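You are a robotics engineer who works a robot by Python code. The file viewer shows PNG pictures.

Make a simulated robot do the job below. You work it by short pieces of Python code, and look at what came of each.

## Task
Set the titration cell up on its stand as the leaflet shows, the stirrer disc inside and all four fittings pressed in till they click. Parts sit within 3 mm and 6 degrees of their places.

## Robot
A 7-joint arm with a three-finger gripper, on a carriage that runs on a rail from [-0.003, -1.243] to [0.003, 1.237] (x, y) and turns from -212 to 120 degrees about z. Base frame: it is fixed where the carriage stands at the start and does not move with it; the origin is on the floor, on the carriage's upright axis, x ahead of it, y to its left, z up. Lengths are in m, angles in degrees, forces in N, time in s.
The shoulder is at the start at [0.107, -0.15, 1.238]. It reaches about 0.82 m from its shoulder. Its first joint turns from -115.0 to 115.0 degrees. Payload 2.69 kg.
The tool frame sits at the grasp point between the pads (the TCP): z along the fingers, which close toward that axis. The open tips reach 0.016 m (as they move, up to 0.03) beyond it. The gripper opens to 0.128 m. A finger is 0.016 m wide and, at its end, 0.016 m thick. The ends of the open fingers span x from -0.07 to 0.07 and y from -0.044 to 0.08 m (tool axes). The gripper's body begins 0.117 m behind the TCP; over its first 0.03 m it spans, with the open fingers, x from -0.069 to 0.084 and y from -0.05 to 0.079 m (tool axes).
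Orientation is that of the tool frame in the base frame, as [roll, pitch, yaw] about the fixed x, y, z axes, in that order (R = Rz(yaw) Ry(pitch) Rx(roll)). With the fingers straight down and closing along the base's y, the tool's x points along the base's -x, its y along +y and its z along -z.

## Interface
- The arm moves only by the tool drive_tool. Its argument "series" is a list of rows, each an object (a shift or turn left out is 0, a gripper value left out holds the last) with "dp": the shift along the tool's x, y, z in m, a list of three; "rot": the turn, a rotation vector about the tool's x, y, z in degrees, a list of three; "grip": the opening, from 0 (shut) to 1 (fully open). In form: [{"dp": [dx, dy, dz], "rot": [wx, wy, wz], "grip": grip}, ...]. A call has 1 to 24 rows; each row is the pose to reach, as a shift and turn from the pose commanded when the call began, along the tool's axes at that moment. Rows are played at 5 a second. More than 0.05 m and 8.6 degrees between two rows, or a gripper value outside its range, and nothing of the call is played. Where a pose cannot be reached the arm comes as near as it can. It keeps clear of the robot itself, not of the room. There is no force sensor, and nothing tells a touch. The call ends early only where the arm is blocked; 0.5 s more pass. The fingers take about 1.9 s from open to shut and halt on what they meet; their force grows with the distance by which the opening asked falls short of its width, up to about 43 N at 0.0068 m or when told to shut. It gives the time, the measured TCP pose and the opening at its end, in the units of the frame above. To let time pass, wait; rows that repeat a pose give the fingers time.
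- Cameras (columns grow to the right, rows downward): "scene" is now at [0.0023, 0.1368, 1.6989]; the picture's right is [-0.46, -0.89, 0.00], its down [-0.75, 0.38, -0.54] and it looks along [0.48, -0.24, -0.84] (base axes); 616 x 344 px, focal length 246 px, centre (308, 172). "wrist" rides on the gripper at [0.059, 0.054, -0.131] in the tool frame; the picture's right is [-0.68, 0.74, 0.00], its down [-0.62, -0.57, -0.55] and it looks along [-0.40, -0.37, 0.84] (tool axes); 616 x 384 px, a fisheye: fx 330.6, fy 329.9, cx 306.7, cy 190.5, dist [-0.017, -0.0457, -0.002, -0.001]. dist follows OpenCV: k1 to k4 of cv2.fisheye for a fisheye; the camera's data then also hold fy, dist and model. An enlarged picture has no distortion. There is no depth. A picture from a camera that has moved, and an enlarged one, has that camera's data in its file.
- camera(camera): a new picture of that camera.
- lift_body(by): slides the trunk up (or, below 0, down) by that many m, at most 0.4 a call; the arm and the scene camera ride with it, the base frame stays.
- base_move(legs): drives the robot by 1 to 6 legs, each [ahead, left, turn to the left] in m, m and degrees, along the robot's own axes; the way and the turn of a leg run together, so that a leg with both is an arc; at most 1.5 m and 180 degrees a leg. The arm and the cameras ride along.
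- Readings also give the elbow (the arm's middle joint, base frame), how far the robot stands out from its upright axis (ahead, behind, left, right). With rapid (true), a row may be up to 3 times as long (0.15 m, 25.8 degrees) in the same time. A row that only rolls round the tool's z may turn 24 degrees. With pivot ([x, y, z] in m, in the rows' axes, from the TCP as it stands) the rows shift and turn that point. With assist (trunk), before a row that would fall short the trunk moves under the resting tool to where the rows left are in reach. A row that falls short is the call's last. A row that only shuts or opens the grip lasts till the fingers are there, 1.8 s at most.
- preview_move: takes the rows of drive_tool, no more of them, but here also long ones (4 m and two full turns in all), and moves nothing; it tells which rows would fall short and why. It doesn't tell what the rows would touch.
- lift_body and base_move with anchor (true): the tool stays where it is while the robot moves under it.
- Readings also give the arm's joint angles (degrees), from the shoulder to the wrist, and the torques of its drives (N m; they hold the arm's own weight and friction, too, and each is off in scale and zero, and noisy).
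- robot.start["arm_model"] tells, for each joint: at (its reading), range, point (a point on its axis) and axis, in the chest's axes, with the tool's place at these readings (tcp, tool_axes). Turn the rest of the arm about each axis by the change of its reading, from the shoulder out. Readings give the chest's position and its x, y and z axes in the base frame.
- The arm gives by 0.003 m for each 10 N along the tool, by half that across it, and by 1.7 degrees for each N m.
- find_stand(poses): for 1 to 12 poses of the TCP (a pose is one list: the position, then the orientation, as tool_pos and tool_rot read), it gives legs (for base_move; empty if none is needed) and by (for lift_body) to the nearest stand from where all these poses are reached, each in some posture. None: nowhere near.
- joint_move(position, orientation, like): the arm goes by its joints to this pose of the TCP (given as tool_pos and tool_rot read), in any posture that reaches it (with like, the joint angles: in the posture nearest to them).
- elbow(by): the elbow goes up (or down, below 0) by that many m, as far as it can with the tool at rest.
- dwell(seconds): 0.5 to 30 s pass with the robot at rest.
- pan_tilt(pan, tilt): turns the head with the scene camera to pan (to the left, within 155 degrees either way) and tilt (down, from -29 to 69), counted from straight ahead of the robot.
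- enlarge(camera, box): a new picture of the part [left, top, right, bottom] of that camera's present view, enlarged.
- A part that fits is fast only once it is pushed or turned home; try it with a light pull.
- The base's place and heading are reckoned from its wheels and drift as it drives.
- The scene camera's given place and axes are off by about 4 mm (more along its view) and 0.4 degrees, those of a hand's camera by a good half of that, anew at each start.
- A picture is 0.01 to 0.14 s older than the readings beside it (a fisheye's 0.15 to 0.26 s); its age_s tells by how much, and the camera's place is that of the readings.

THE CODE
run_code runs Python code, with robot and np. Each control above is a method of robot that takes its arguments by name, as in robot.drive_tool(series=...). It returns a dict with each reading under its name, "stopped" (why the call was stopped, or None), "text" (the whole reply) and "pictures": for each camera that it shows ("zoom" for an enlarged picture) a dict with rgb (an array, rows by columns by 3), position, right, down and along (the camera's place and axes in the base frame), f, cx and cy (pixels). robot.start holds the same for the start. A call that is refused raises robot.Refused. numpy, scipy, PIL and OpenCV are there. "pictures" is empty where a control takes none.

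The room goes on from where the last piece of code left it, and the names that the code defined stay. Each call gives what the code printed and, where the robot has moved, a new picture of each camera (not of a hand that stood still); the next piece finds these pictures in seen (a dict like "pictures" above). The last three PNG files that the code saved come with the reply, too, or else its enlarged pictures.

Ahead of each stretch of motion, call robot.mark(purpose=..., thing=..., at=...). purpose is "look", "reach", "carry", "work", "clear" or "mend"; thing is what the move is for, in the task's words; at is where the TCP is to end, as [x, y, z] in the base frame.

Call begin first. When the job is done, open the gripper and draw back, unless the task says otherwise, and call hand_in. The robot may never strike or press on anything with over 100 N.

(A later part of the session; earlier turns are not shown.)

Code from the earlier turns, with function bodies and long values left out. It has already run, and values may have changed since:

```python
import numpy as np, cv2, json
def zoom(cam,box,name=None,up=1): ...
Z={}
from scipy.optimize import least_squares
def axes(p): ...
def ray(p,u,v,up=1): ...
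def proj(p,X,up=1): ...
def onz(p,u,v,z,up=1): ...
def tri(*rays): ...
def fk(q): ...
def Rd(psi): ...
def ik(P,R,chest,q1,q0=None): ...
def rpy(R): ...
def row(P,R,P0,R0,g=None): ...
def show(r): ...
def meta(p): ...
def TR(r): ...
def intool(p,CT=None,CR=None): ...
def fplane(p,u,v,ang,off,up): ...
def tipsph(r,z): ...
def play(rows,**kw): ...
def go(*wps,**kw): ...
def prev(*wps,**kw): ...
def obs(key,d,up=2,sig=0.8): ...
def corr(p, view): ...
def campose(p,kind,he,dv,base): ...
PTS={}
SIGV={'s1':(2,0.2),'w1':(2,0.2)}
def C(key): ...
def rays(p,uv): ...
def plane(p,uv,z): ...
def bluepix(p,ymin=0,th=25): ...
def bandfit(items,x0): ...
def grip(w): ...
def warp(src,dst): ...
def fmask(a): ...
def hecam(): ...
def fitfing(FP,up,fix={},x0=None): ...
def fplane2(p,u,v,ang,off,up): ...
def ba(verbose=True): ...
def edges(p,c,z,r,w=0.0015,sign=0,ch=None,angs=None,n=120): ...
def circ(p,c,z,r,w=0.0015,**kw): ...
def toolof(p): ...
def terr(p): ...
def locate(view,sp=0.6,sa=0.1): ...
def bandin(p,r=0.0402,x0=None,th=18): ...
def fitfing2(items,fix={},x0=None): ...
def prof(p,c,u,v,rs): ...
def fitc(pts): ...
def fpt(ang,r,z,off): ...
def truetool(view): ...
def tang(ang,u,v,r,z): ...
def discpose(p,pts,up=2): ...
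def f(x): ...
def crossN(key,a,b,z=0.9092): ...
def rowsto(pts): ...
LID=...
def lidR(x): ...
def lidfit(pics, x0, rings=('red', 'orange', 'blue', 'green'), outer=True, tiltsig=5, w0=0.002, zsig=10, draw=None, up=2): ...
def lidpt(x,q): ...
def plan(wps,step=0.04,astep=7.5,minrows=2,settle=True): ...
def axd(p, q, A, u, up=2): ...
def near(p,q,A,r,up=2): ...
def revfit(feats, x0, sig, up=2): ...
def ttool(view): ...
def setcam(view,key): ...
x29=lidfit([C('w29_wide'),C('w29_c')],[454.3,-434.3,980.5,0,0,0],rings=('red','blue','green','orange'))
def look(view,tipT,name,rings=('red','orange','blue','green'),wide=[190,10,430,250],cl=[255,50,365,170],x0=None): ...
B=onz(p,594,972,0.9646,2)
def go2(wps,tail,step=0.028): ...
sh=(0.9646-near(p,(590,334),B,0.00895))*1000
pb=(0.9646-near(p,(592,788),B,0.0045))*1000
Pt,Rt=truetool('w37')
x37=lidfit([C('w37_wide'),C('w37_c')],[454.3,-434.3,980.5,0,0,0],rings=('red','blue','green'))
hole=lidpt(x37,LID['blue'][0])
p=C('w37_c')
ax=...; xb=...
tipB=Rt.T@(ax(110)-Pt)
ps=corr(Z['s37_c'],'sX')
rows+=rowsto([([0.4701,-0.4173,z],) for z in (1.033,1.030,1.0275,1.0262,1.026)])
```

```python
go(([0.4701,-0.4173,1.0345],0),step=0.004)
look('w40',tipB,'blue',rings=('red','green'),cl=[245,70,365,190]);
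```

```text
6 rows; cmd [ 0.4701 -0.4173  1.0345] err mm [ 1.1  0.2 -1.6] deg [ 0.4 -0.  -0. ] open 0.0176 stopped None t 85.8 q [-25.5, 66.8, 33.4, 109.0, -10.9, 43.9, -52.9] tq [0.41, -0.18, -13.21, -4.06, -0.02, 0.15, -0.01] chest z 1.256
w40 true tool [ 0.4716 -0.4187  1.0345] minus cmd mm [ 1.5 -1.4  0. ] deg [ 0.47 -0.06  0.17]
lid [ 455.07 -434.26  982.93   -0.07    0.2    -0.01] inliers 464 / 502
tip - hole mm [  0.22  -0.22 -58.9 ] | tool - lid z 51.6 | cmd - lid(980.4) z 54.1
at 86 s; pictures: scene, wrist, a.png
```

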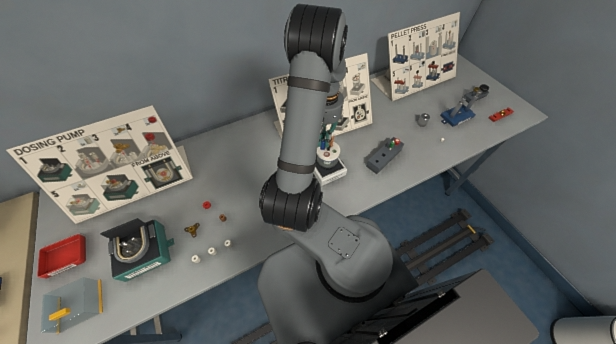

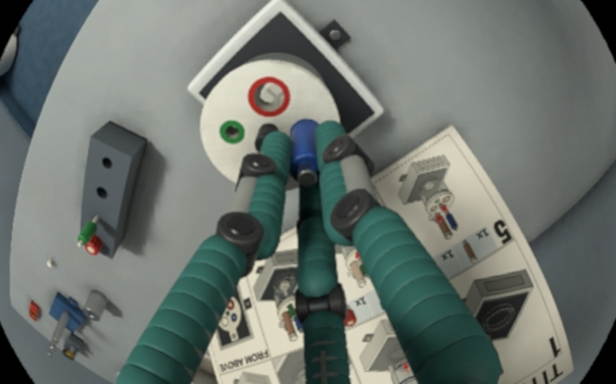

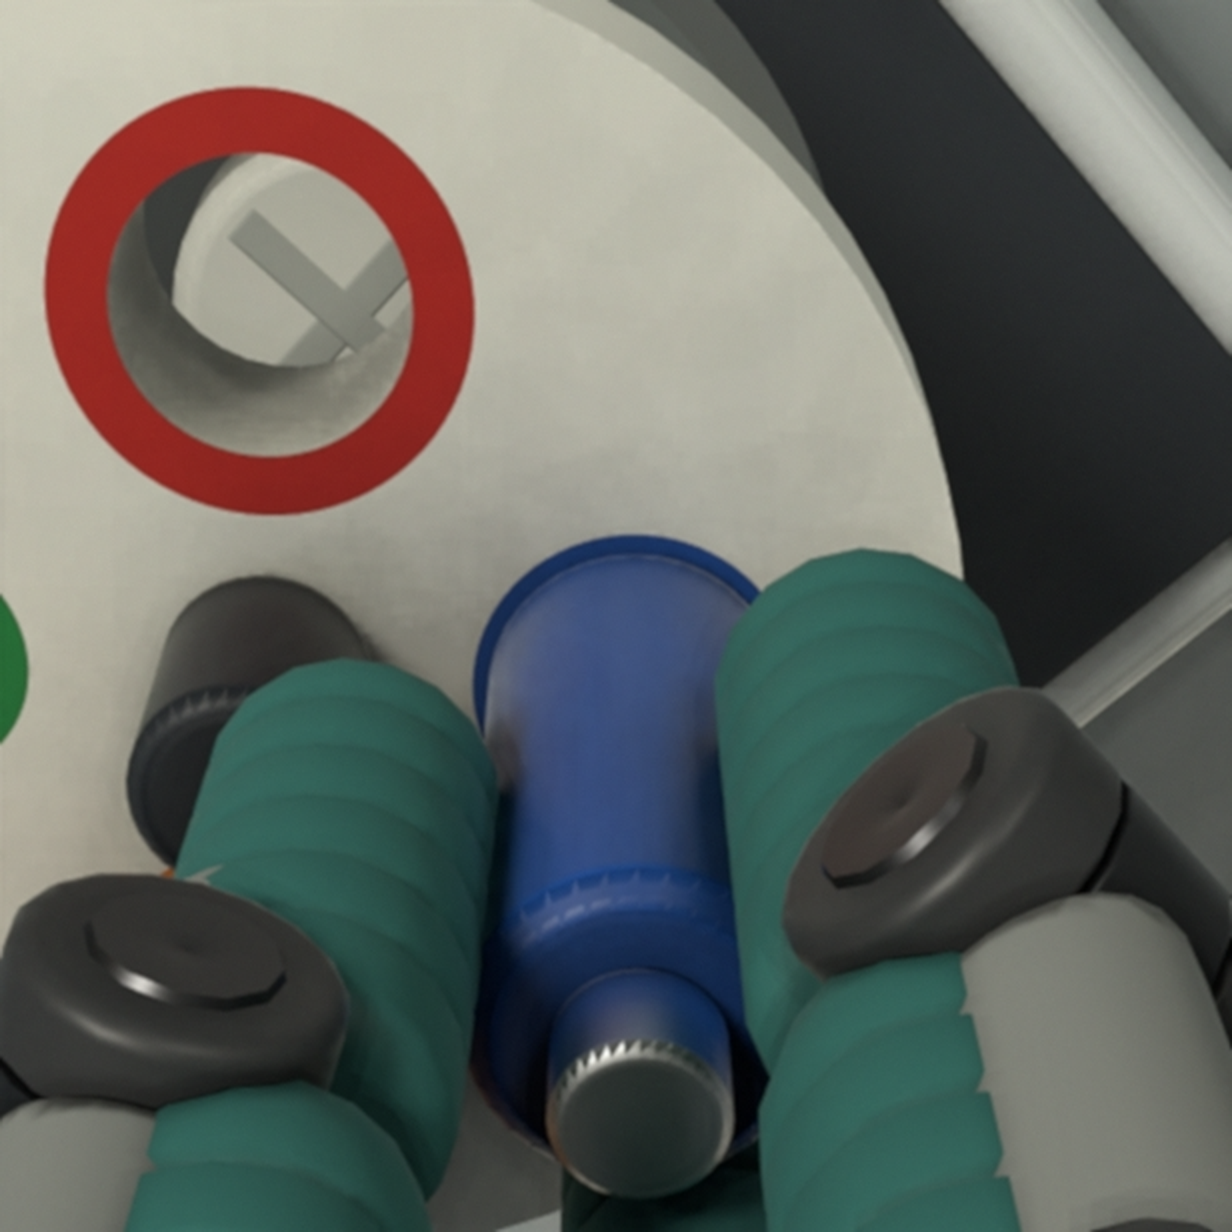

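```python
def rise(v1,v2,names=('FL','FR','BL','BR','screw','tab1','tab2')):
    a,b=C(v1+'_wide'),C(v2+'_wide');g1=cv2.cvtColor(a['rgb'],cv2.COLOR_RGB2GRAY);g2=cv2.cvtColor(b['rgb'],cv2.COLOR_RGB2GRAY)
    g2=np.clip(g2*(g1.mean()/g2.mean()),0,255).astype(np.uint8)
    X=np.array([PTS[n] for n in names]);u1=proj(a,X).astype(np.float32);ok=(u1.min(1)>10)&(u1.max(1)<606);X,u1=X[ok],u1[ok]
    u2,st,er=cv2.calcOpticalFlowPyrLK(g1,g2,u1,None,winSize=(15,15),maxLevel=1)
    def f(d):
        q=dict(b);q['position']=a['position']+d*1e-3;return (proj(q,X)-u2).ravel()
    s=least_squares(f,np.zeros(3),loss='cauchy',f_scale=0.3);print('camera moved mm',s.x.round(2),'res',s.fun.round(1))
rise('w39','w40',('FL','FR','BL','screw','tab1','tab2'));rise('w32','w33',('FR','BL','screw'))
```

```text
camera moved mm [-0.36 -1.74  1.85] res [ 0.4 -0.9 -0.7 -0.9 -0.1  0.   0.   0.1 -0.1  0.1  0.1  0. ]
camera moved mm [ 0.54 -0.02  1.93] res [-0.1  0.  -0.  -0.1  0.1  0.1]
at 86 s; pictures: none, as the robot has not moved
```

```python
go(([0.4699,-0.4174,1.0305],0),step=0.004,settle=False)
robot.mark(purpose='clear',thing='electrode fitting (blue)',at=[0.4699,-0.4174,1.095])
grip(0.028)
look('w41',tipB,'blue',rings=('red','green'),cl=[245,70,365,190])
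W=(([0.4699,-0.4174,1.083],0,0.028),([0.462,-0.45,1.105],-6,0.029),([0.425,-0.67,1.04],-46,0.036),([0.4118,-0.7412,0.995],-56,0.036),([0.4118,-0.7412,0.965],-56,0.036))
prev(*W,([0.4118,-0.7412,0.93],-56),step=0.032)
```

```text
3 rows; cmd [ 0.4699 -0.4174  1.0305] err mm [0.8 0.  1.4] deg [ 0.3 -0.2  0.1] open 0.0176 stopped None t 86.6 q [-25.7, 67.0, 33.6, 109.2, -10.8, 43.2, -52.7] tq [-0.12, 0.22, -10.32, -2.6, -0.08, 0.16, 0.05] chest z 1.2561
1 rows; cmd [ 0.4699 -0.4174  1.0305] err mm [0.2 0.6 0.2] deg [ 0.3 -0.1  0.1] open 0.0285 stopped None t 87.2 q [-25.7, 67.0, 33.8, 109.3, -10.7, 43.0, -52.7] tq [-0.03, -0.02, -12.07, -3.36, -0.04, 0.08, 0.02] chest z 1.256
w41 true tool [ 0.4699 -0.4176  1.0312] minus cmd mm [ 0.  -0.2  0.7] deg [ 0.23 -0.13  0.23]
lid [ 453.58 -433.51  980.68   -0.04   -0.1     0.15] inliers 453 / 492
tip - hole mm [  0.15  -0.32 -59.83] | tool - lid z 50.54 | cmd - lid(980.4) z 50.1
18 every row is in reach
at 87 s; pictures: scene, wrist, a.png
```

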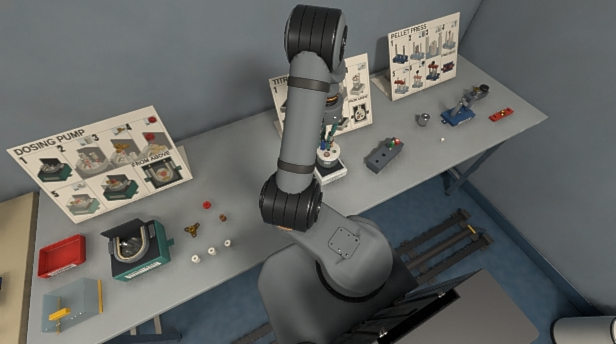

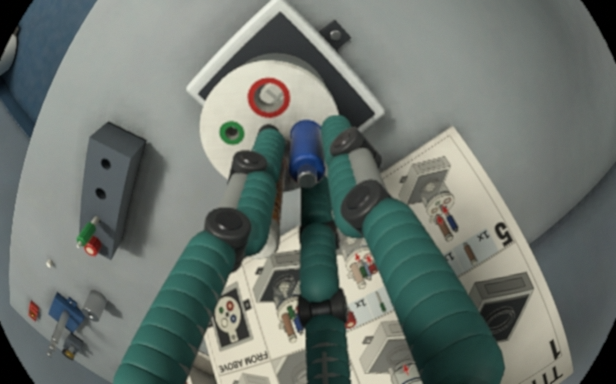

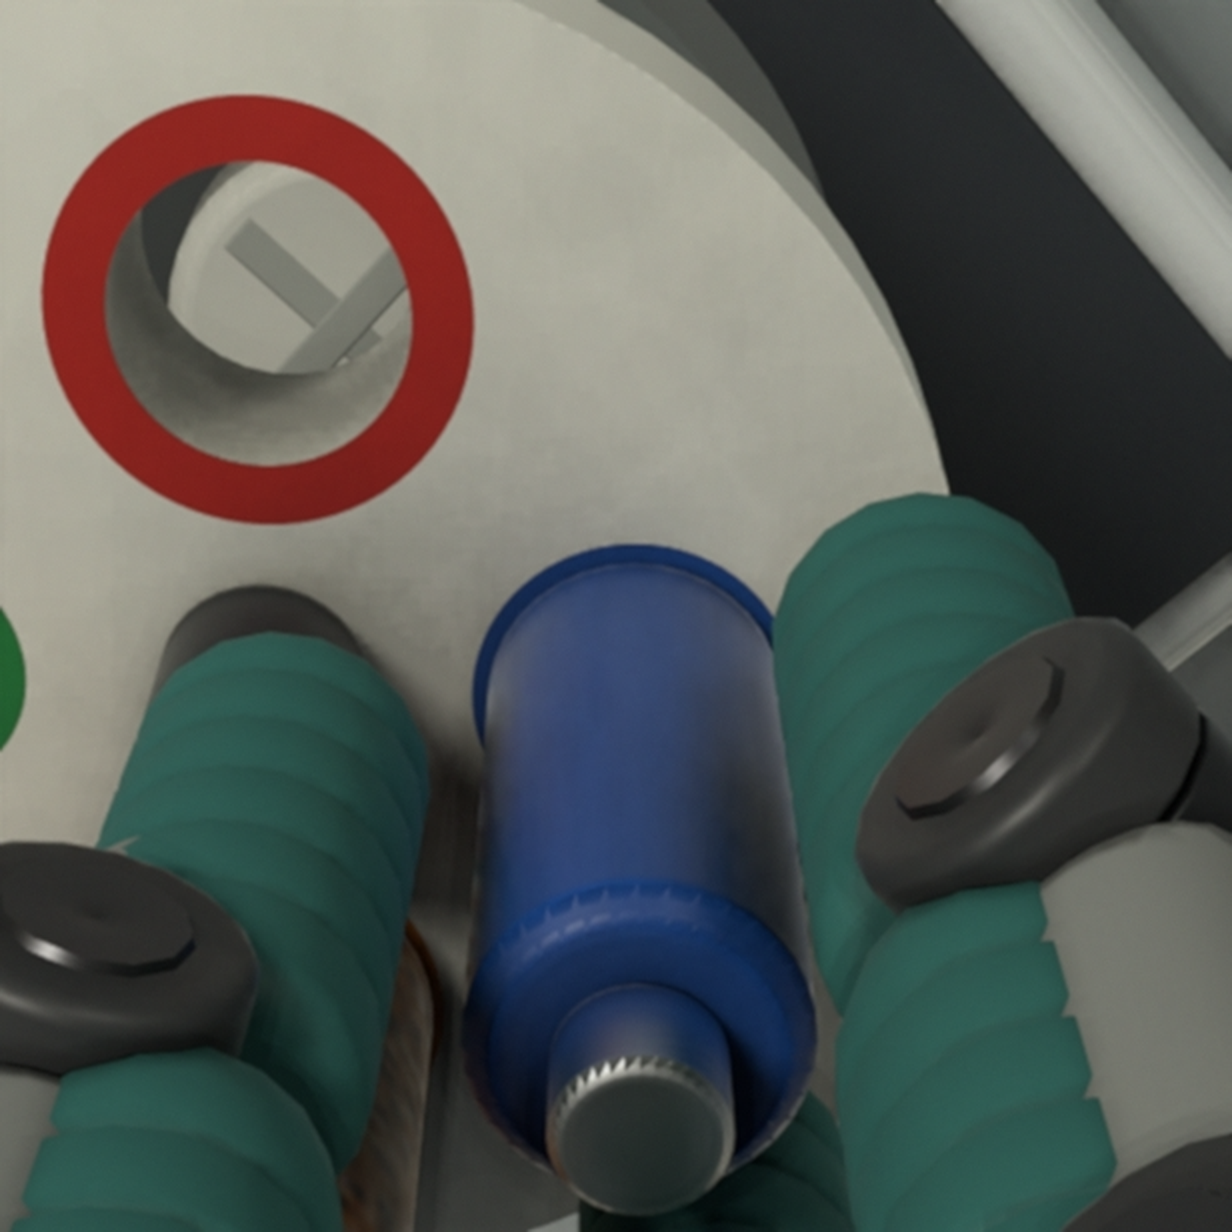

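```python
robot.mark(purpose='reach',thing='red stopper fitting',at=[0.4118,-0.7422,0.9325])
W=(([0.4699,-0.4174,1.088],0,0.028),([0.462,-0.452,1.11],-6,0.029),([0.425,-0.67,1.045],-46,0.036),([0.4118,-0.7412,0.998],-56,0.036),([0.4118,-0.7412,0.975],-56,0.036))
go2(W,[0.008,0.013,0.015],step=0.03)
Z['w42_wide']=zoom('wrist',[195,0,425,230],'a.png',2);terr(Z['w42_wide'])
Z['w42_c']=zoom('wrist',[268,92,348,172],'b.png',2)
```

```text
20 rows; cmd [ 0.4118 -0.7412  0.96  ] err mm [ 0.2 -0.4 -1.1] deg [0.22 0.03 0.1 ] open 0.0355 stopped None t 91.7 q [17.0, 48.7, 65.9, 58.7, -17.8, 65.1, -27.3] tq [-0.63, 0.31, -16.9, -4.05, 0.11, -0.05, -0.02] chest z 1.2581
tool (by camera) [ 0.4124 -0.742   0.9589] err mm [ 0.6 -0.8 -1.1] deg [0.14 0.07 0.13]
at 92 s; pictures: scene, wrist, a.png, b.png
```

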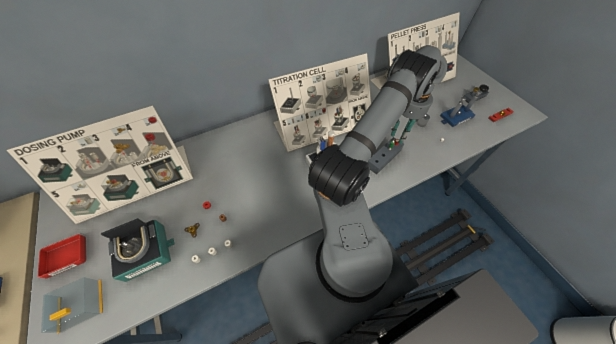

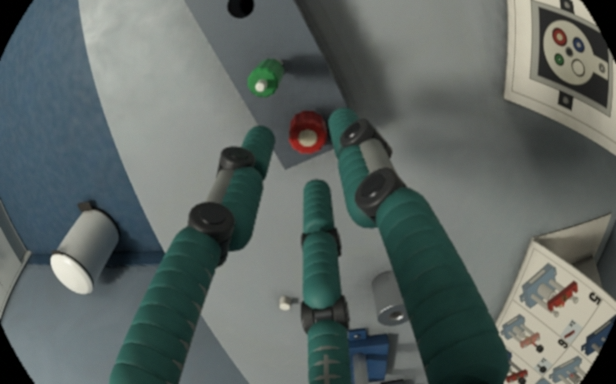

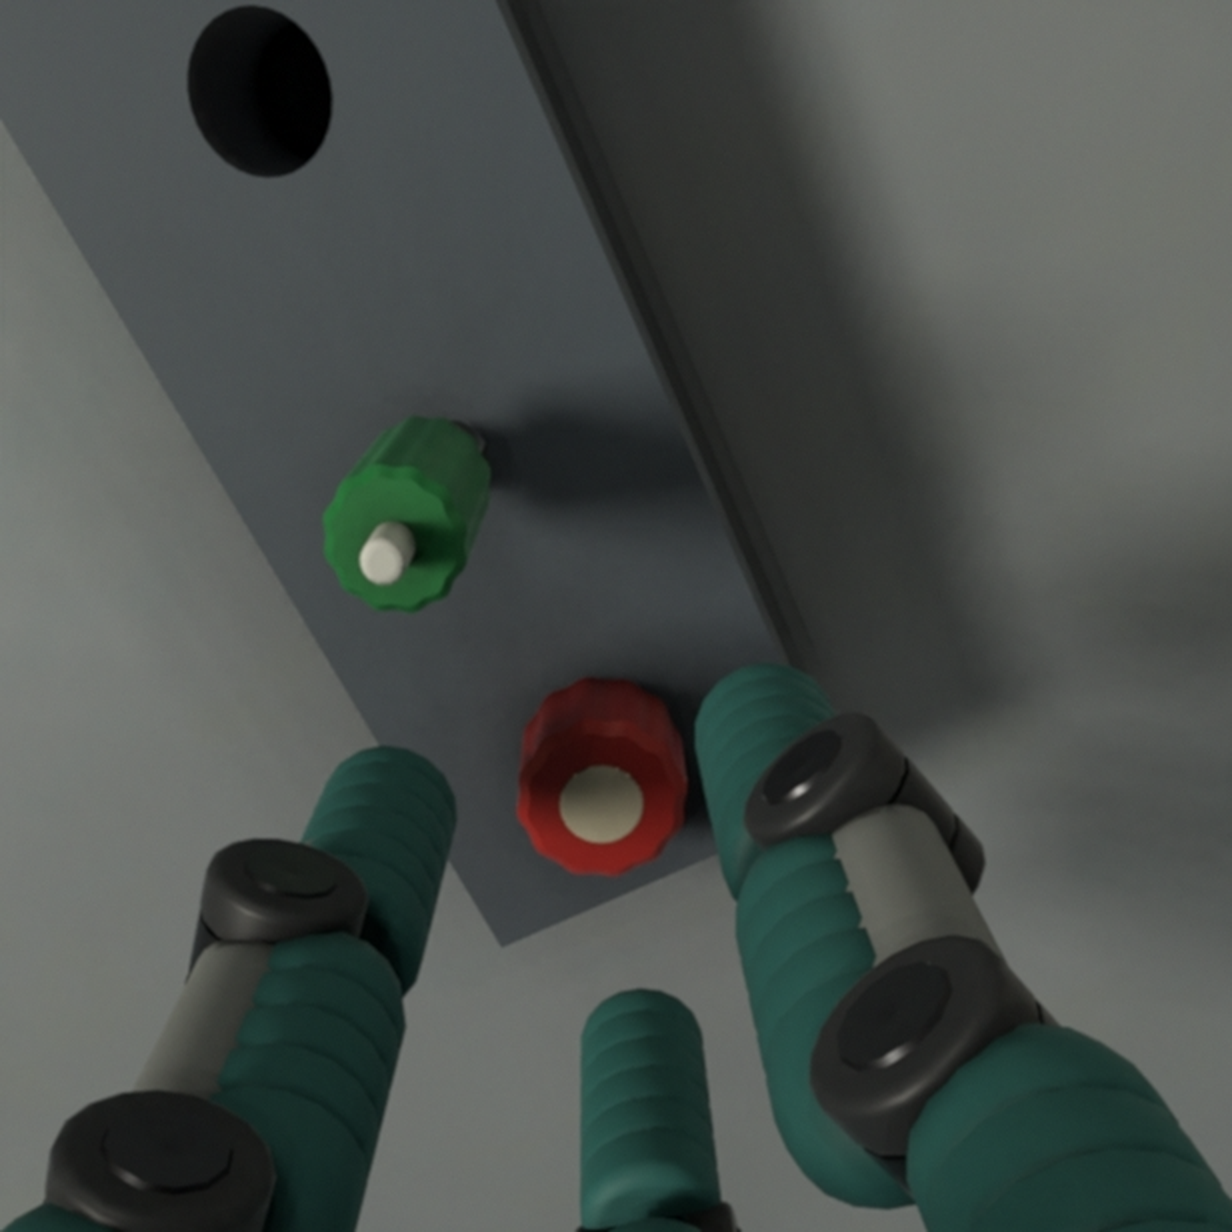

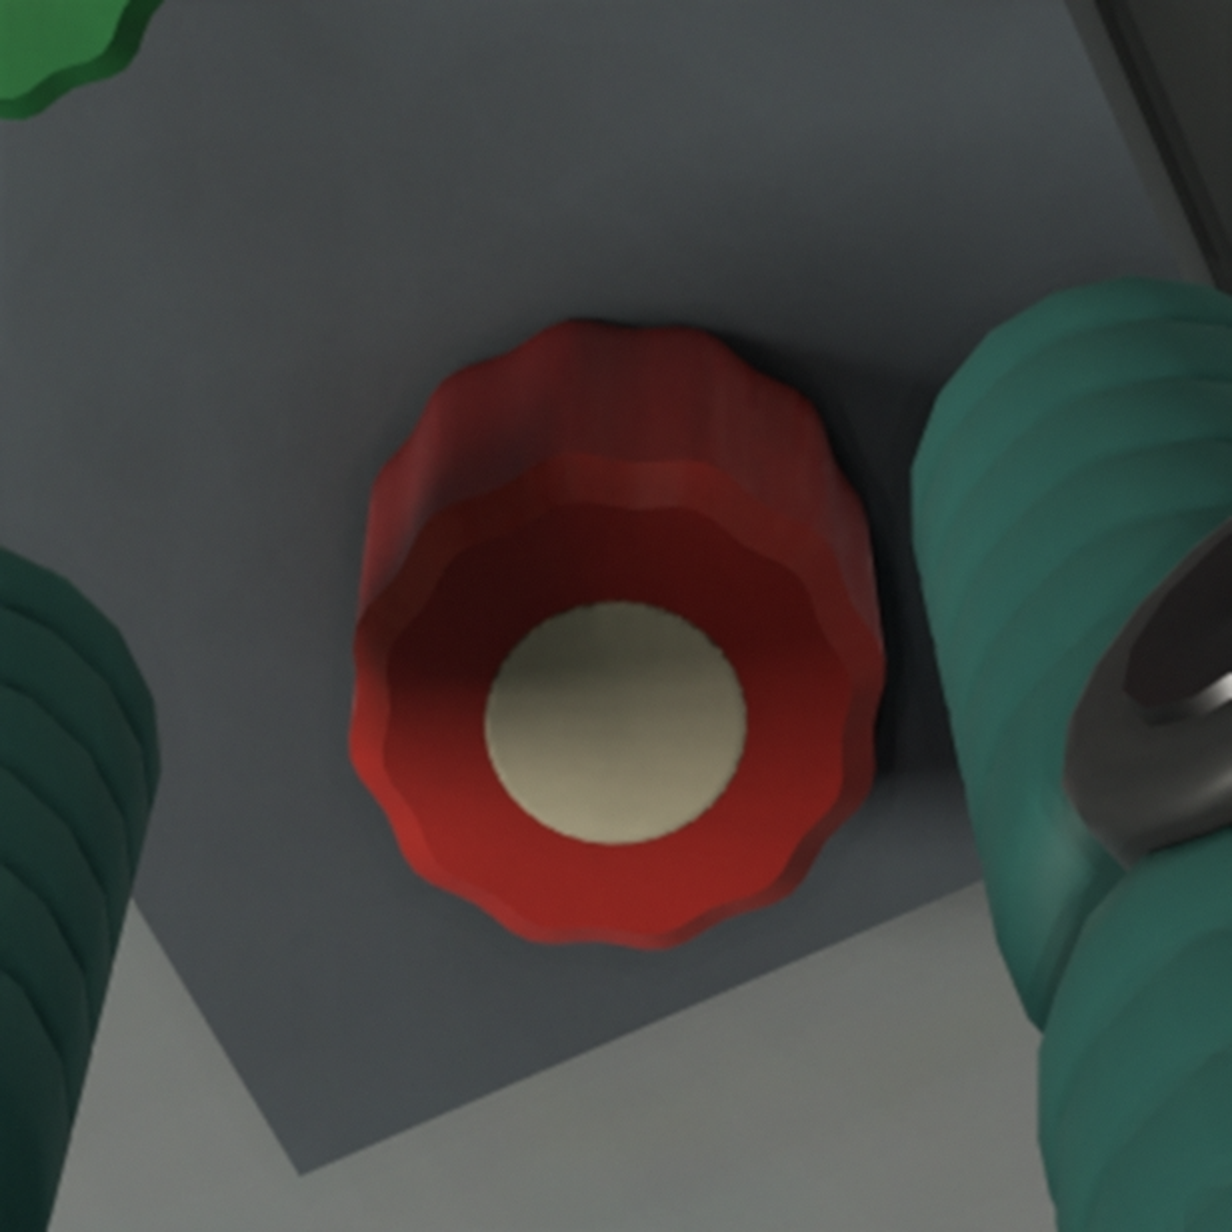

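```python
obs('w42_wide',dict(gtop=(381,563)))
obs('w42_c',dict(rtop=(616,723),rk3=(301,1176)))
Z['w42_h']=Z['w42_wide']
SIGV['w42']=(0.9,0.06);SIGV['w35']=(1.0,0.06);SIGV['w37']=(0.9,0.06);SIGV['w29']=(2,0.06)
ba('brief');Pt,Rt=truetool('w42')
for n in ('gtop','rtop','rk3','rk1','FL'):print(n,PTS[n])
print('rtop - tool',(PTS['rtop']-Pt)*1000)
p=C('w42_c');print('septum',circ(p,PTS['rtop'],PTS['rtop'][2],0.0055,0.001,sign=-1,ch=(0,1,1)),circ(C('w27_gr'),PTS['rtop'],PTS['rtop'][2],0.0055,0.001,sign=-1,ch=(0,1,1)))
print('bottom r',[np.linalg.norm(onz(p,*q,0.8944,2)[:2]-PTS['rtop'][:2]) for q in [(578,319),(697,327),(445,380),(810,400)]])
```

```text
rms 0.54 he [ 4.52  2.65 -6.62 -0.   -0.15  0.12] [-0.33 -0.14 -1.51 -0.02 -0.05  0.1 ] CT [ 0.0589  0.0539 -0.1309] base [-0.08  0.77 -0.04]
  s0 [-0.08 -0.07 -0.04  0.01  0.    0.02]
  s1 [-0.62  0.33  0.75  0.05 -0.04 -0.08]
  w0 [ 0.27  0.26  1.18  0.02 -0.03 -0.02]
  w1 [ 0.55 10.49  1.59 -0.12  0.14 -0.01]
  w11 [-0.07 -0.73 -0.45  0.01  0.01 -0.02]
  w13 [ 0.38  0.31  0.25 -0.02  0.02  0.02]
  w14 [-0.97  0.19  0.05 -0.01  0.02 -0.01]
  w17 [ 0.3  -0.07 -0.74  0.   -0.   -0.01]
  w19 [ 1.43 -0.73  0.26  0.01 -0.02  0.02]
  w2 [ 1.13  1.23 -0.54  0.03  0.03  0.07]
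  w20 [-0.65  0.17 -0.38 -0.01  0.02  0.01]
  w21 [-0.07  1.92  0.28 -0.01  0.01  0.02]
  w24 [-1.95  0.38  1.62 -0.01  0.02 -0.08]
  w27 [ 0.05 -0.42 -0.93  0.   -0.02  0.07]
  w29 [-1.81 -3.17  1.73 -0.    0.   -0.01]
  w3 [-0.26 -0.72  0.22 -0.05 -0.04 -0.08]
  w35 [ 0.81  0.56  0.58  0.01 -0.    0.  ]
  w37 [ 0.84 -0.12  0.39 -0.01 -0.02 -0.  ]
  w42 [-0.41 -0.15 -0.02 -0.    0.   -0.01]
  w5 [-0.38  0.04 -0.4   0.05 -0.01  0.07]
  w8 [ 1.07  0.28 -0.63  0.03  0.   -0.02]
  w9 [-0.74 -1.43 -0.67 -0.01  0.02 -0.02]
bad []

w42 true tool [ 0.4117 -0.7423  0.959 ] minus cmd mm [-0.1 -1.1 -1. ] deg [0.14 0.07 0.12]
gtop [ 0.397  -0.6984  0.9481]
rtop [ 0.4119 -0.7422  0.9126]
rk3 [ 0.3919 -0.7717  0.8942]
rk1 [ 0.3389 -0.6037  0.8942]
FL [ 0.4049 -0.3844  0.8944]
rtop - tool [  0.2032   0.093  -46.3599]
septum (array([ 0.4119, -0.7422,  0.0055]), 120, 120) (array([ 0.4118, -0.7423,  0.0055]), 120, 120)
bottom r [np.float64(0.011128781915111647), np.float64(0.01123063321339052), np.float64(0.011152600789579355), np.float64(0.011301800092237378)]
at 92 s; pictures: none, as the robot has not moved
```

```python
go(([0.4119,-0.7411,0.933],-56,0.032),step=0.012)
grip(0.012)
Z['w43_c']=zoom('wrist',[255,100,355,200],'a.png',2);terr(Z['w43_c'])
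setcam('w43','w43_c');p=intool(Z['w43_c'],*hecam())
o,d=ray(p,616,616,2)
```

```text
6 rows; cmd [ 0.4119 -0.7411  0.933 ] err mm [-0.6 -1.4 -0.4] deg [0.22 0.03 0.1 ] open 0.0327 stopped None t 93.2 q [17.2, 48.4, 69.5, 57.7, -16.8, 62.1, -26.2] tq [0.44, -0.23, -16.54, -4.35, 0.03, 0.04, 0.01] chest z 1.2581
1 rows; cmd [ 0.4119 -0.7411  0.933 ] err mm [-0.4 -1.4 -0.6] deg [ 0.  -0.   0.1] open 0.0222 stopped None t 94.2 q [17.2, 48.4, 69.5, 57.7, -16.8, 62.0, -26.2] tq [-0.13, -0.14, -17.13, -4.15, 0.01, 0.01, -0.02] chest z 1.2581
tool (by camera) [ 0.4136 -0.7415  0.9341] err mm [ 1.7 -0.4  1.1] deg [0.09 0.07 0.13]
at 94 s; pictures: scene, wrist, a.png
```

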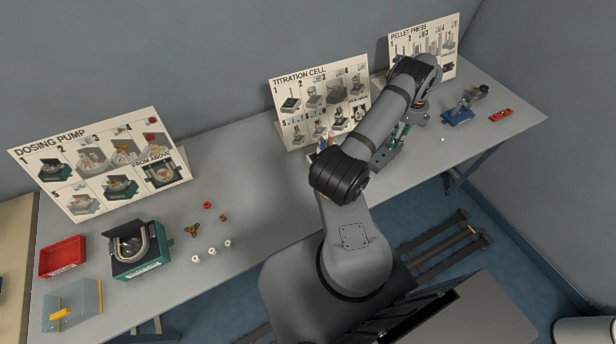

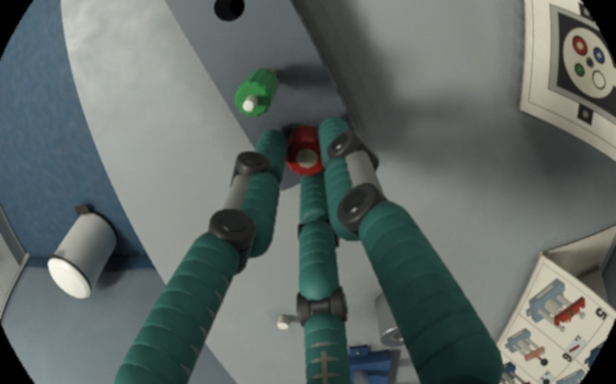

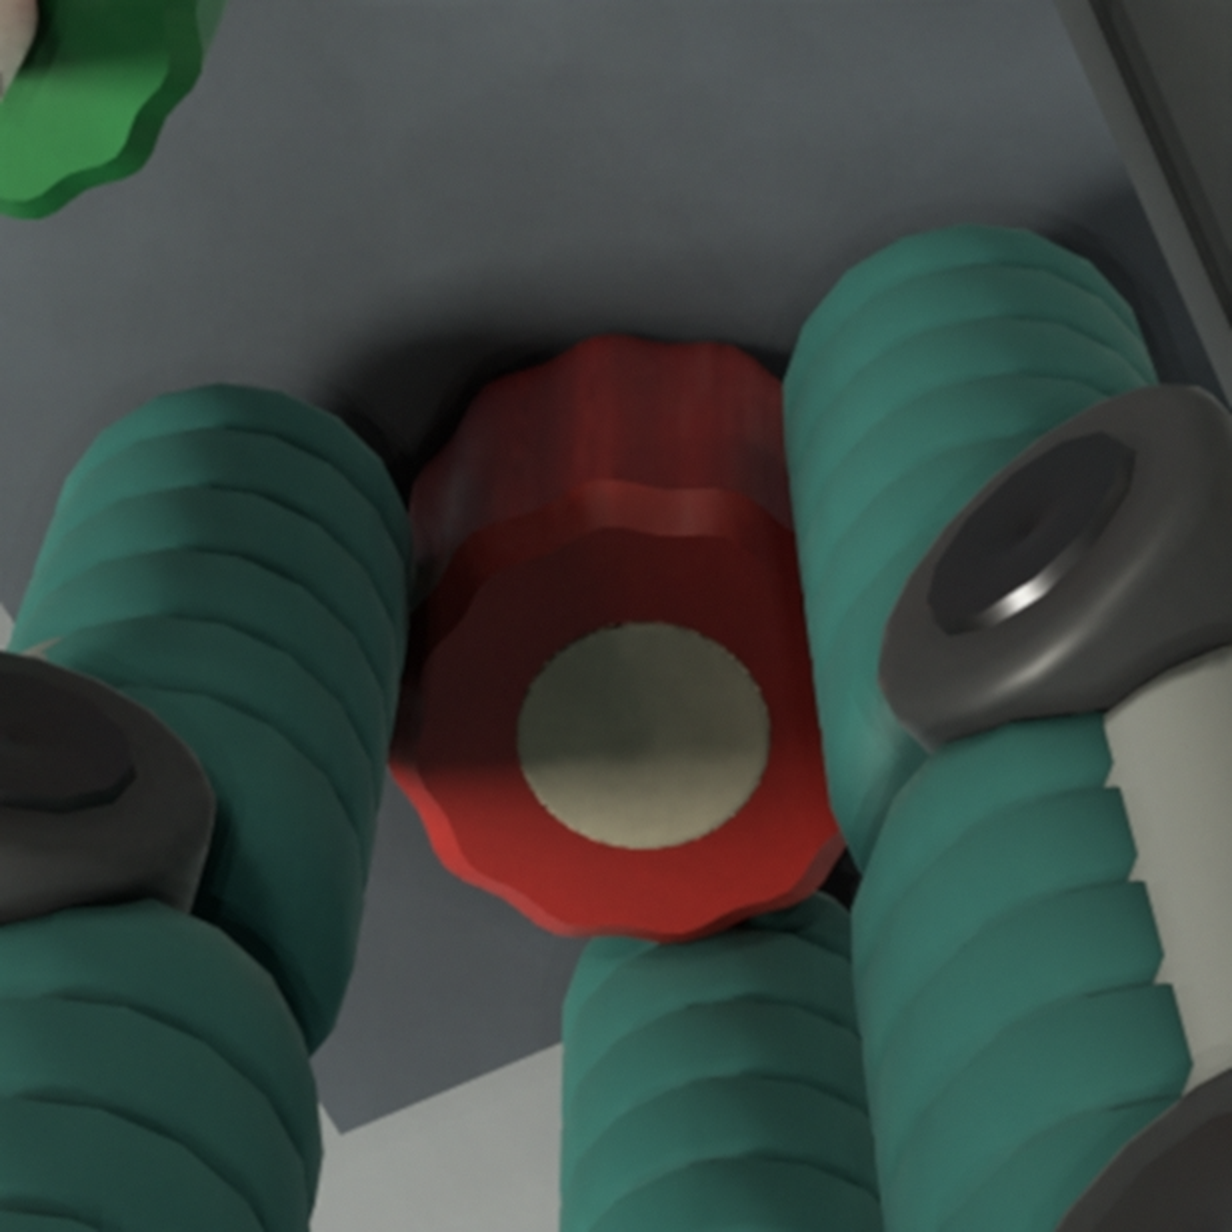

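```python
print(tri(ray(p,644,736,2),(np.zeros(3),np.array([0,0,1.]))))
robot.mark(purpose='carry',thing='red stopper fitting',at=[0.4382,-0.418,1.018])
go2((([0.4119,-0.7411,0.96],-56),([0.412,-0.735,1.01],-56),([0.412,-0.62,1.075],-56),([0.418,-0.47,1.095],-56),([0.4372,-0.4172,1.08],-56)),[0.008,0.015,0.019,0.020],step=0.032)
Z['w44_wide']=zoom('wrist',[190,10,430,250],'a.png',2);terr(Z['w44_wide'])
Z['w44_c']=zoom('wrist',[250,75,370,195],'b.png',2)
Z['s44_c']=zoom('scene',[305,110,360,170],'c.png',2)
```

```text
(array([ 0.0001, -0.0001,  0.0208]), [0.09, 0.09])
20 rows; cmd [ 0.4372 -0.4172  1.06  ] err mm [ 2.3 -0.2  0.4] deg [ 0.22  0.03 -0.  ] open 0.0222 stopped None t 98.4 q [-30.4, 75.9, 28.4, 110.6, -12.5, 48.1, -1.9] tq [-0.84, 0.25, -11.95, -3.38, 0.11, -0.03, 0.04] chest z 1.2572
tool (by camera) [ 0.4381 -0.4173  1.0617] err mm [ 0.9 -0.1  1.7] deg [0.19 0.12 0.08]
at 98 s; pictures: scene, wrist, a.png, b.png, c.png
```

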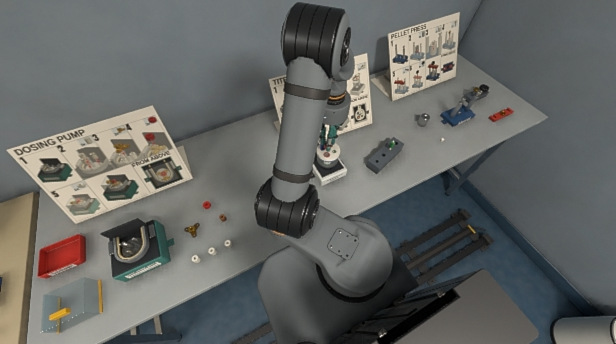

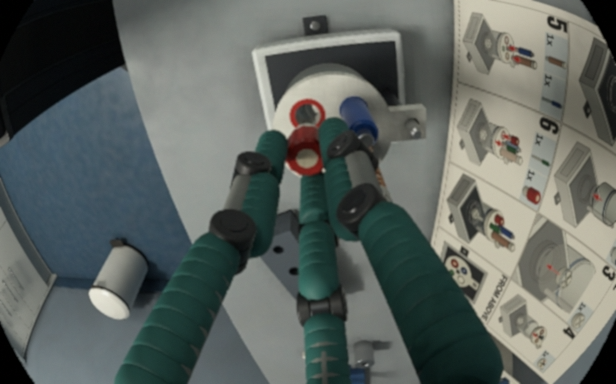

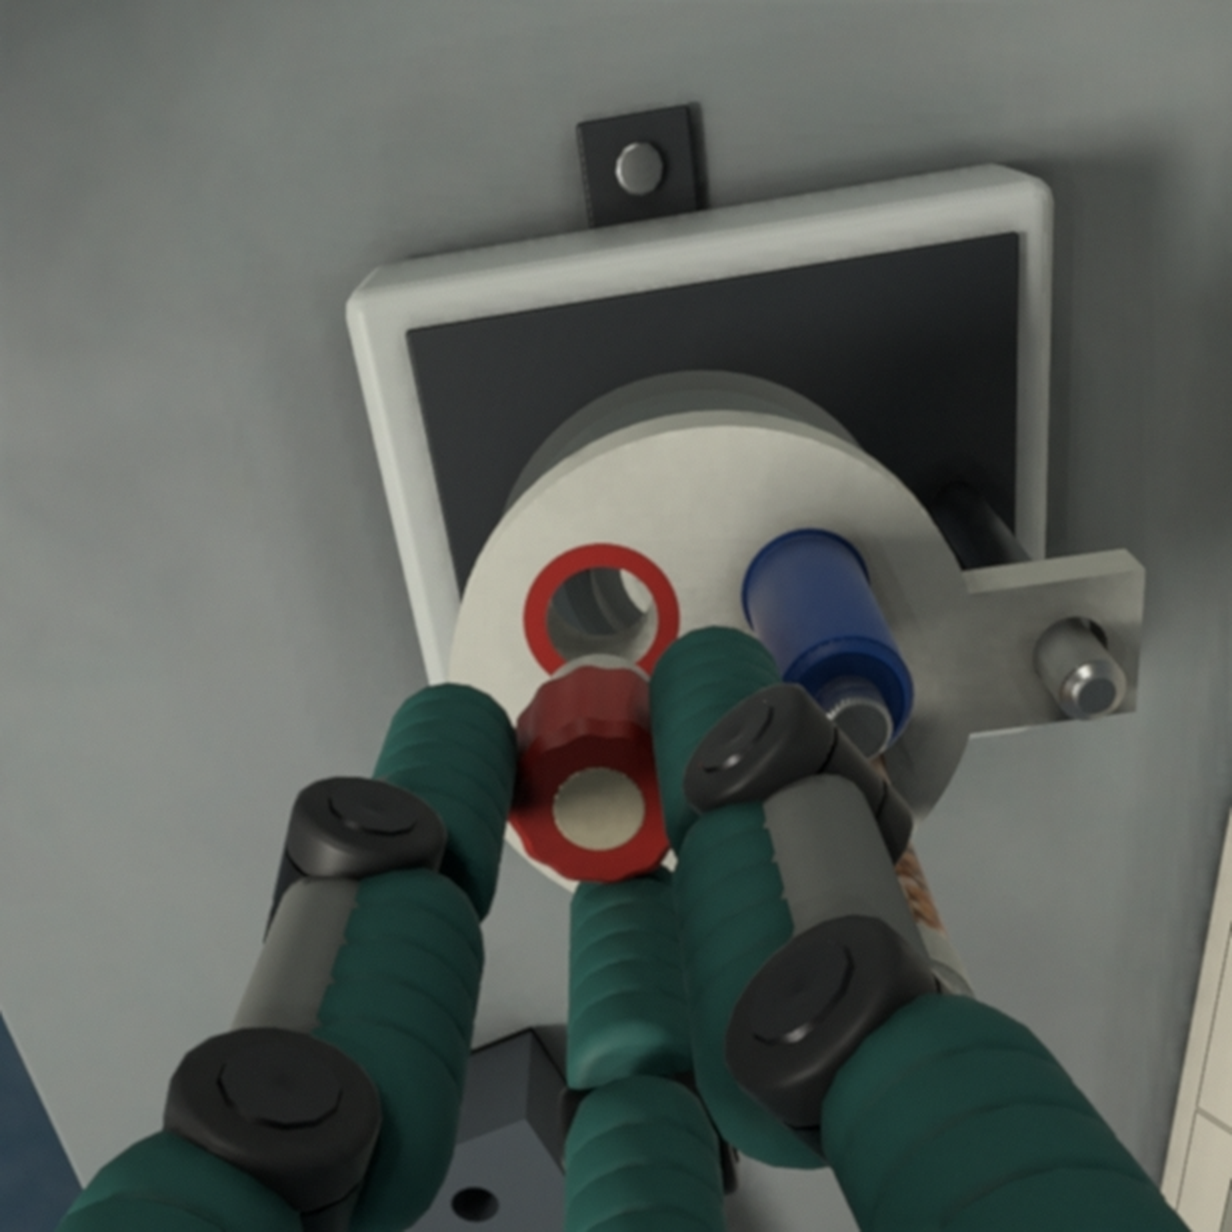

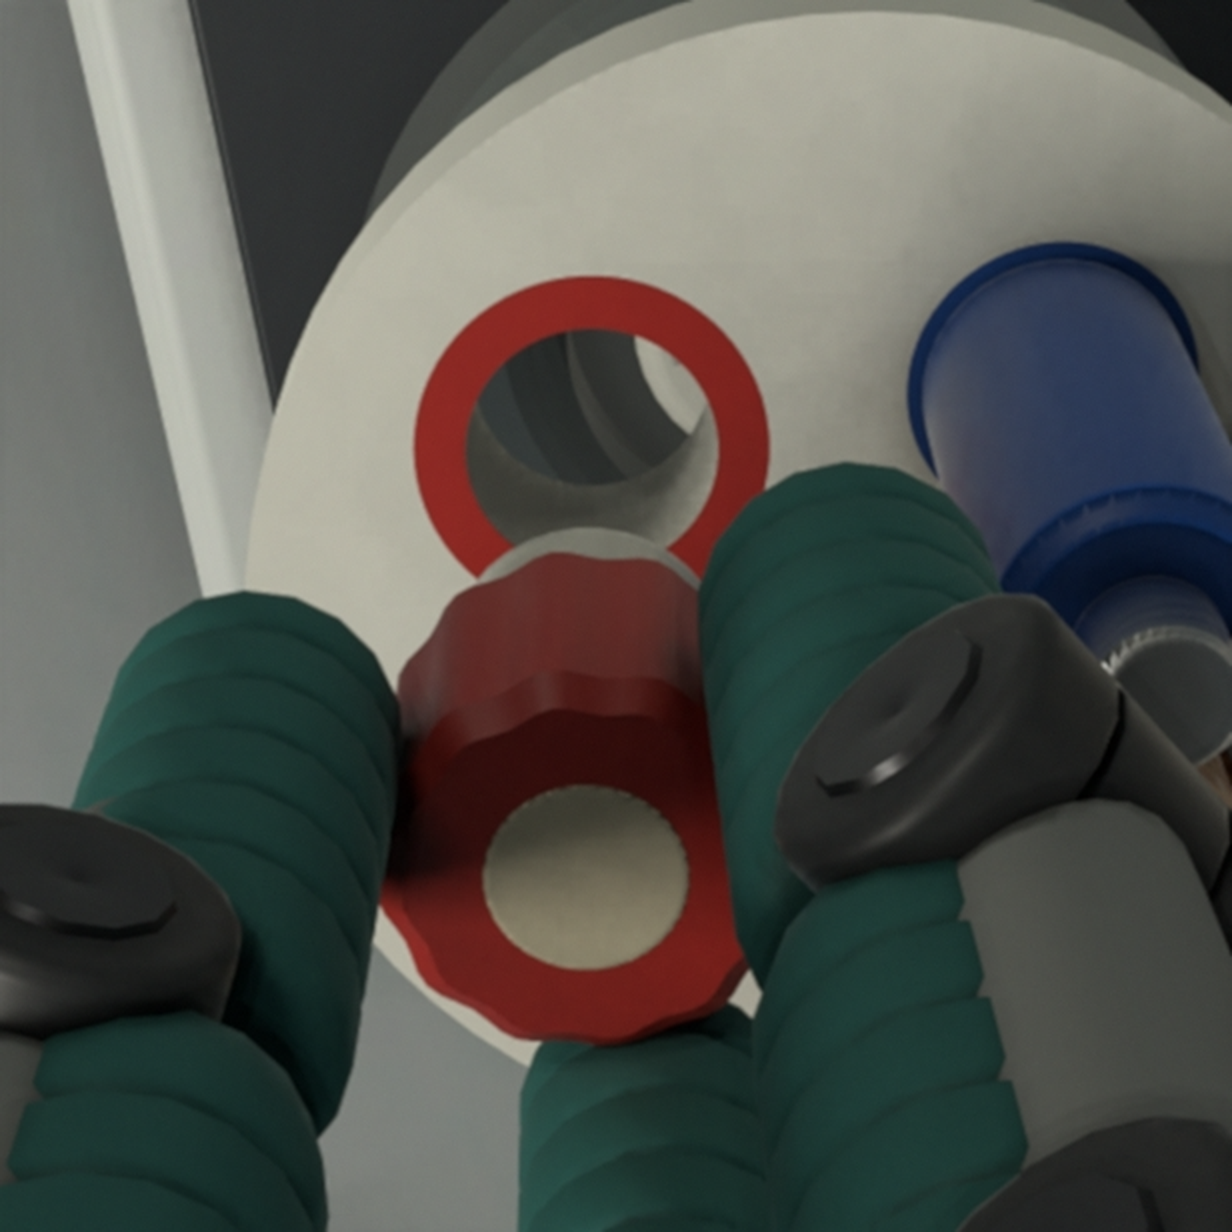

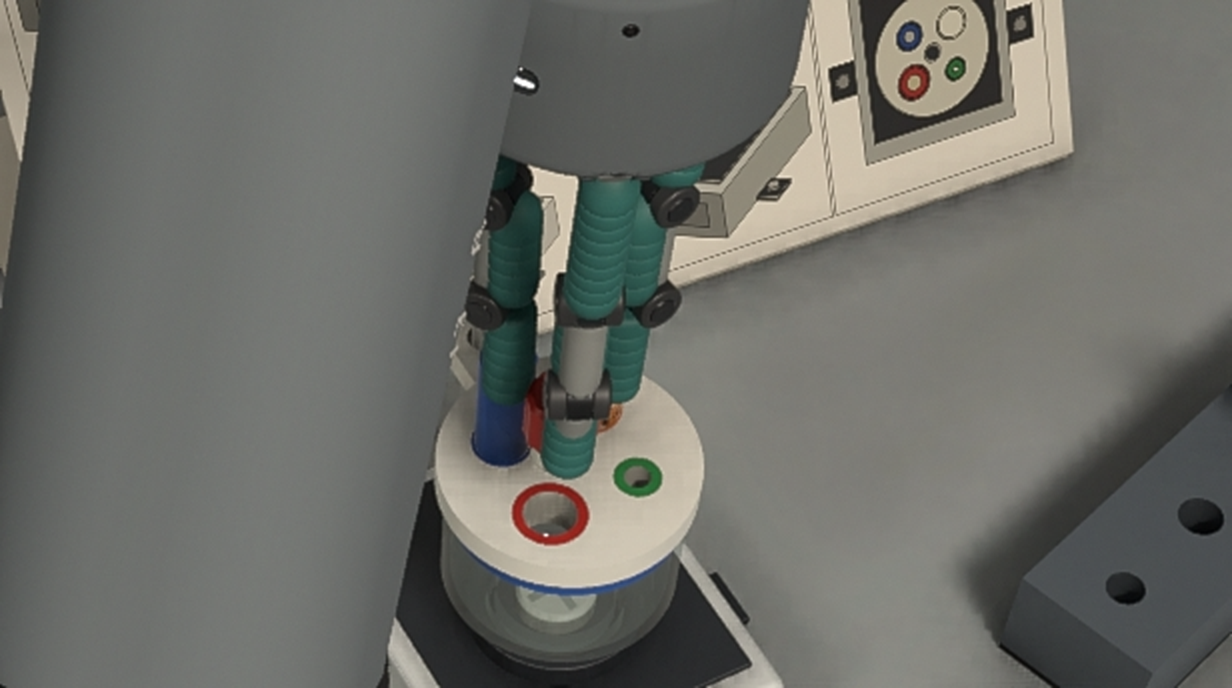

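```python
obs('w44_wide',dict(FL=(407,331),BL=(1019,235),screw=(639,169),tab2=(579,124),tab1=(688,106),rod=(1096,694),rb2=(533,1029)))
locate('w44',0.9,0.06);Pt,Rt=truetool('w44')
x44=lidfit([C('w44_wide'),C('w44_c')],[454.0,-433.8,980.4,0,0,0],rings=('red','blue'),tiltsig=0.05,zsig=0.1,w0=0.0012)
hole=lidpt(x44,LID['red'][0]);print('hole',hole,circ(C('w44_c'),hole,0.9804,0.0123,0.001,sign=-1,ch=(1,-1,0)))
p=C('w44_c')
xr,ax=revfit([(p,'c',5.5,0,[(484,877),(689,877),(586,785),(586,970)]),(p,'c',11.2,18.3,[(558,552),(652,559),(452,598),(400,675)])],np.r_[Pt*1000-[0,0,20.8],0,0],[0.15,0.15,3,2,2])
for s_ in (31,32,33,34): revfit([(p,'c',8.4,s_,[(588,526),(530,539),(485,573),(645,539),(692,575)])],xr,[1e-3]*5)
print('tip-hole',(ax(33)-hole)*1000);tipR=Rt.T@(ax(33)-Pt);print(tipR*1000)
def clear(psi,op,x=x44):
    c=lidpt(x,LID['red'][0])[:2]*1000;out={}
    for n,q,r_ in (('blue',LID['blue'][0],9.0),('knob',(0,0),6.15)):
        o=lidpt(x,q)[:2]*1000-c;a=np.radians(psi+(90 if n=='blue' else 330));e=np.array([np.cos(a),np.sin(a)])
        out[n]=round(np.linalg.norm(o-e*(op/2+8))-8-r_,2)
        if n=='blue': out['knuckle']=round(abs(e[0]*o[1]-e[1]*o[0])-8-r_,2)
    return out
for psi in (-57,-56,-55):print(psi,clear(psi,22.2),clear(psi,26.5))
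print('knob r',circ(C('w29_c'),lidpt(x29,(0,0)),0.9975,0.006,0.001,sign=1,angs=np.arange(215,400,3)))
```

```text
w44 dv [ 0.59 -0.91  0.92  0.01 -0.03 -0.01] res [-0.   1.1  0.6 -1.8  0.5  0.1 -0.5  0.5  0.6 -0.4 -0.3  0.9 -0.8 -0.6]
w44 true tool [ 0.4385 -0.4183  1.0627] minus cmd mm [ 1.3 -1.1  2.7] deg [0.2  0.09 0.08]
lid [ 454.65 -433.6   979.87   -0.15    0.      0.01] inliers 340 / 409
hole [ 0.4387 -0.4176  0.9799] (array([ 0.4387, -0.4173,  0.0123]), 87, 118)
rev [ 438.28 -418.24 1042.04   -0.42    0.28] res mm [ 0.   -0.06  0.05  0.06 -0.05  0.07  0.01  0.02]
rev [ 438.28 -418.24 1042.04   -0.42    0.28] res mm [-0.86 -0.95 -0.89 -0.74 -0.48]
rev [ 438.28 -418.24 1042.04   -0.42    0.28] res mm [-1.25 -1.3  -1.11 -1.07 -0.67]
rev [ 438.28 -418.24 1042.04   -0.42    0.28] res mm [-1.65 -1.65 -1.32 -1.4  -0.84]
rev [ 438.28 -418.24 1042.04   -0.42    0.28] res mm [-2.05 -1.99 -1.5  -1.72 -0.98]
tip-hole [-0.6594 -0.5161 29.1641]
[ 0.2119 -0.2768 53.6327]
-57 {'blue': np.float64(2.11), 'knuckle': np.float64(0.5), 'knob': np.float64(1.11)} {'blue': np.float64(1.35), 'knuckle': np.float64(0.5), 'knob': np.float64(1.57)}
-56 {'blue': np.float64(2.42), 'knuckle': np.float64(0.96), 'knob': np.float64(0.78)} {'blue': np.float64(1.71), 'knuckle': np.float64(0.96), 'knob': np.float64(1.22)}
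-55 {'blue': np.float64(2.73), 'knuckle': np.float64(1.42), 'knob': np.float64(0.45)} {'blue': np.float64(2.07), 'knuckle': np.float64(1.42), 'knob': np.float64(0.86)}
knob r (array([ 0.4544, -0.4347,  0.0065]), 62, 62)
at 98 s; pictures: none, as the robot has not moved
```

```python
def lookR(view):
    Z[view+'_wide']=zoom('wrist',[190,10,430,250],'b.png',2)
    Z[view+'_c']=zoom('wrist',[250,75,370,195],'a.png',2)
    setcam(view,view+'_wide')
    # place the camera by the stand's corners, tracked from the last located view
    a=C(LASTV[0]+'_wide');b=C(view+'_wide');names=LASTV[1]
    g1=cv2.cvtColor(a['rgb'],cv2.COLOR_RGB2GRAY);g2=cv2.cvtColor(b['rgb'],cv2.COLOR_RGB2GRAY);g2=np.clip(g2*(np.median(g1)/np.median(g2)),0,255).astype(np.uint8)
    X=np.array([PTS[n] for n in names]);u1=(proj(a,X)-.5).astype(np.float32);u0=(proj(b,X)-.5).astype(np.float32)
    u2,st,er=cv2.calcOpticalFlowPyrLK(g1,g2,u1,u0.copy(),winSize=(17,17),maxLevel=1,flags=cv2.OPTFLOW_USE_INITIAL_FLOW)
    obs(view+'_wide',{n:tuple(q+.5) for n,q in zip(names,u2)},up=1,sig=0.5);locate(view,1.0,0.06)
    return truetool(view)
LASTV=['w44',('FL','BL','screw','tab1','tab2')]
robot.mark(purpose='work',thing='red stopper fitting',at=[0.4379,-0.4166,1.015])
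go(([0.4379,-0.4166,1.055],-57.1),([0.4379,-0.4166,1.0345],-57.1),step=0.006)
Pt,Rt=lookR('w45')
x45=lidfit([C('w45_wide'),C('w45_c')],x44,rings=('red','blue'),tiltsig=0.05,zsig=0.1,w0=0.0012)
for x in (x44,x45): print('tip-hole',(Pt+Rt@tipR-lidpt(x,LID['red'][0]))*1000)
```

```text
8 rows; cmd [ 0.4379 -0.4166  1.0345] err mm [ 1.4 -1.6  0.9] deg [ 0.08  0.05 -0.2 ] open 0.0222 stopped None t 100.1 q [-33.7, 79.3, 32.9, 109.5, -11.4, 43.9, 0.4] tq [-0.54, 0.14, -11.92, -3.24, 0.03, -0.04, 0.03] chest z 1.2565
w45 dv [-0.64  0.16 -0.73  0.01  0.   -0.03] res [-0.1 -0.1 -0.5  0.8  0.9 -0.9 -0.8 -0.1  0.4  0.1]
w45 true tool [ 0.4387 -0.4178  1.0357] minus cmd mm [ 0.8 -1.2  1.2] deg [ 0.16  0.15 -0.09]
lid [ 454.81 -433.56  980.09   -0.11   -0.01    0.03] inliers 204 / 248
tip-hole [-0.5077 -0.0724  2.1792]
tip-hole [-0.6591 -0.1044  1.9578]
at 100 s; pictures: scene, wrist, b.png, a.png
```

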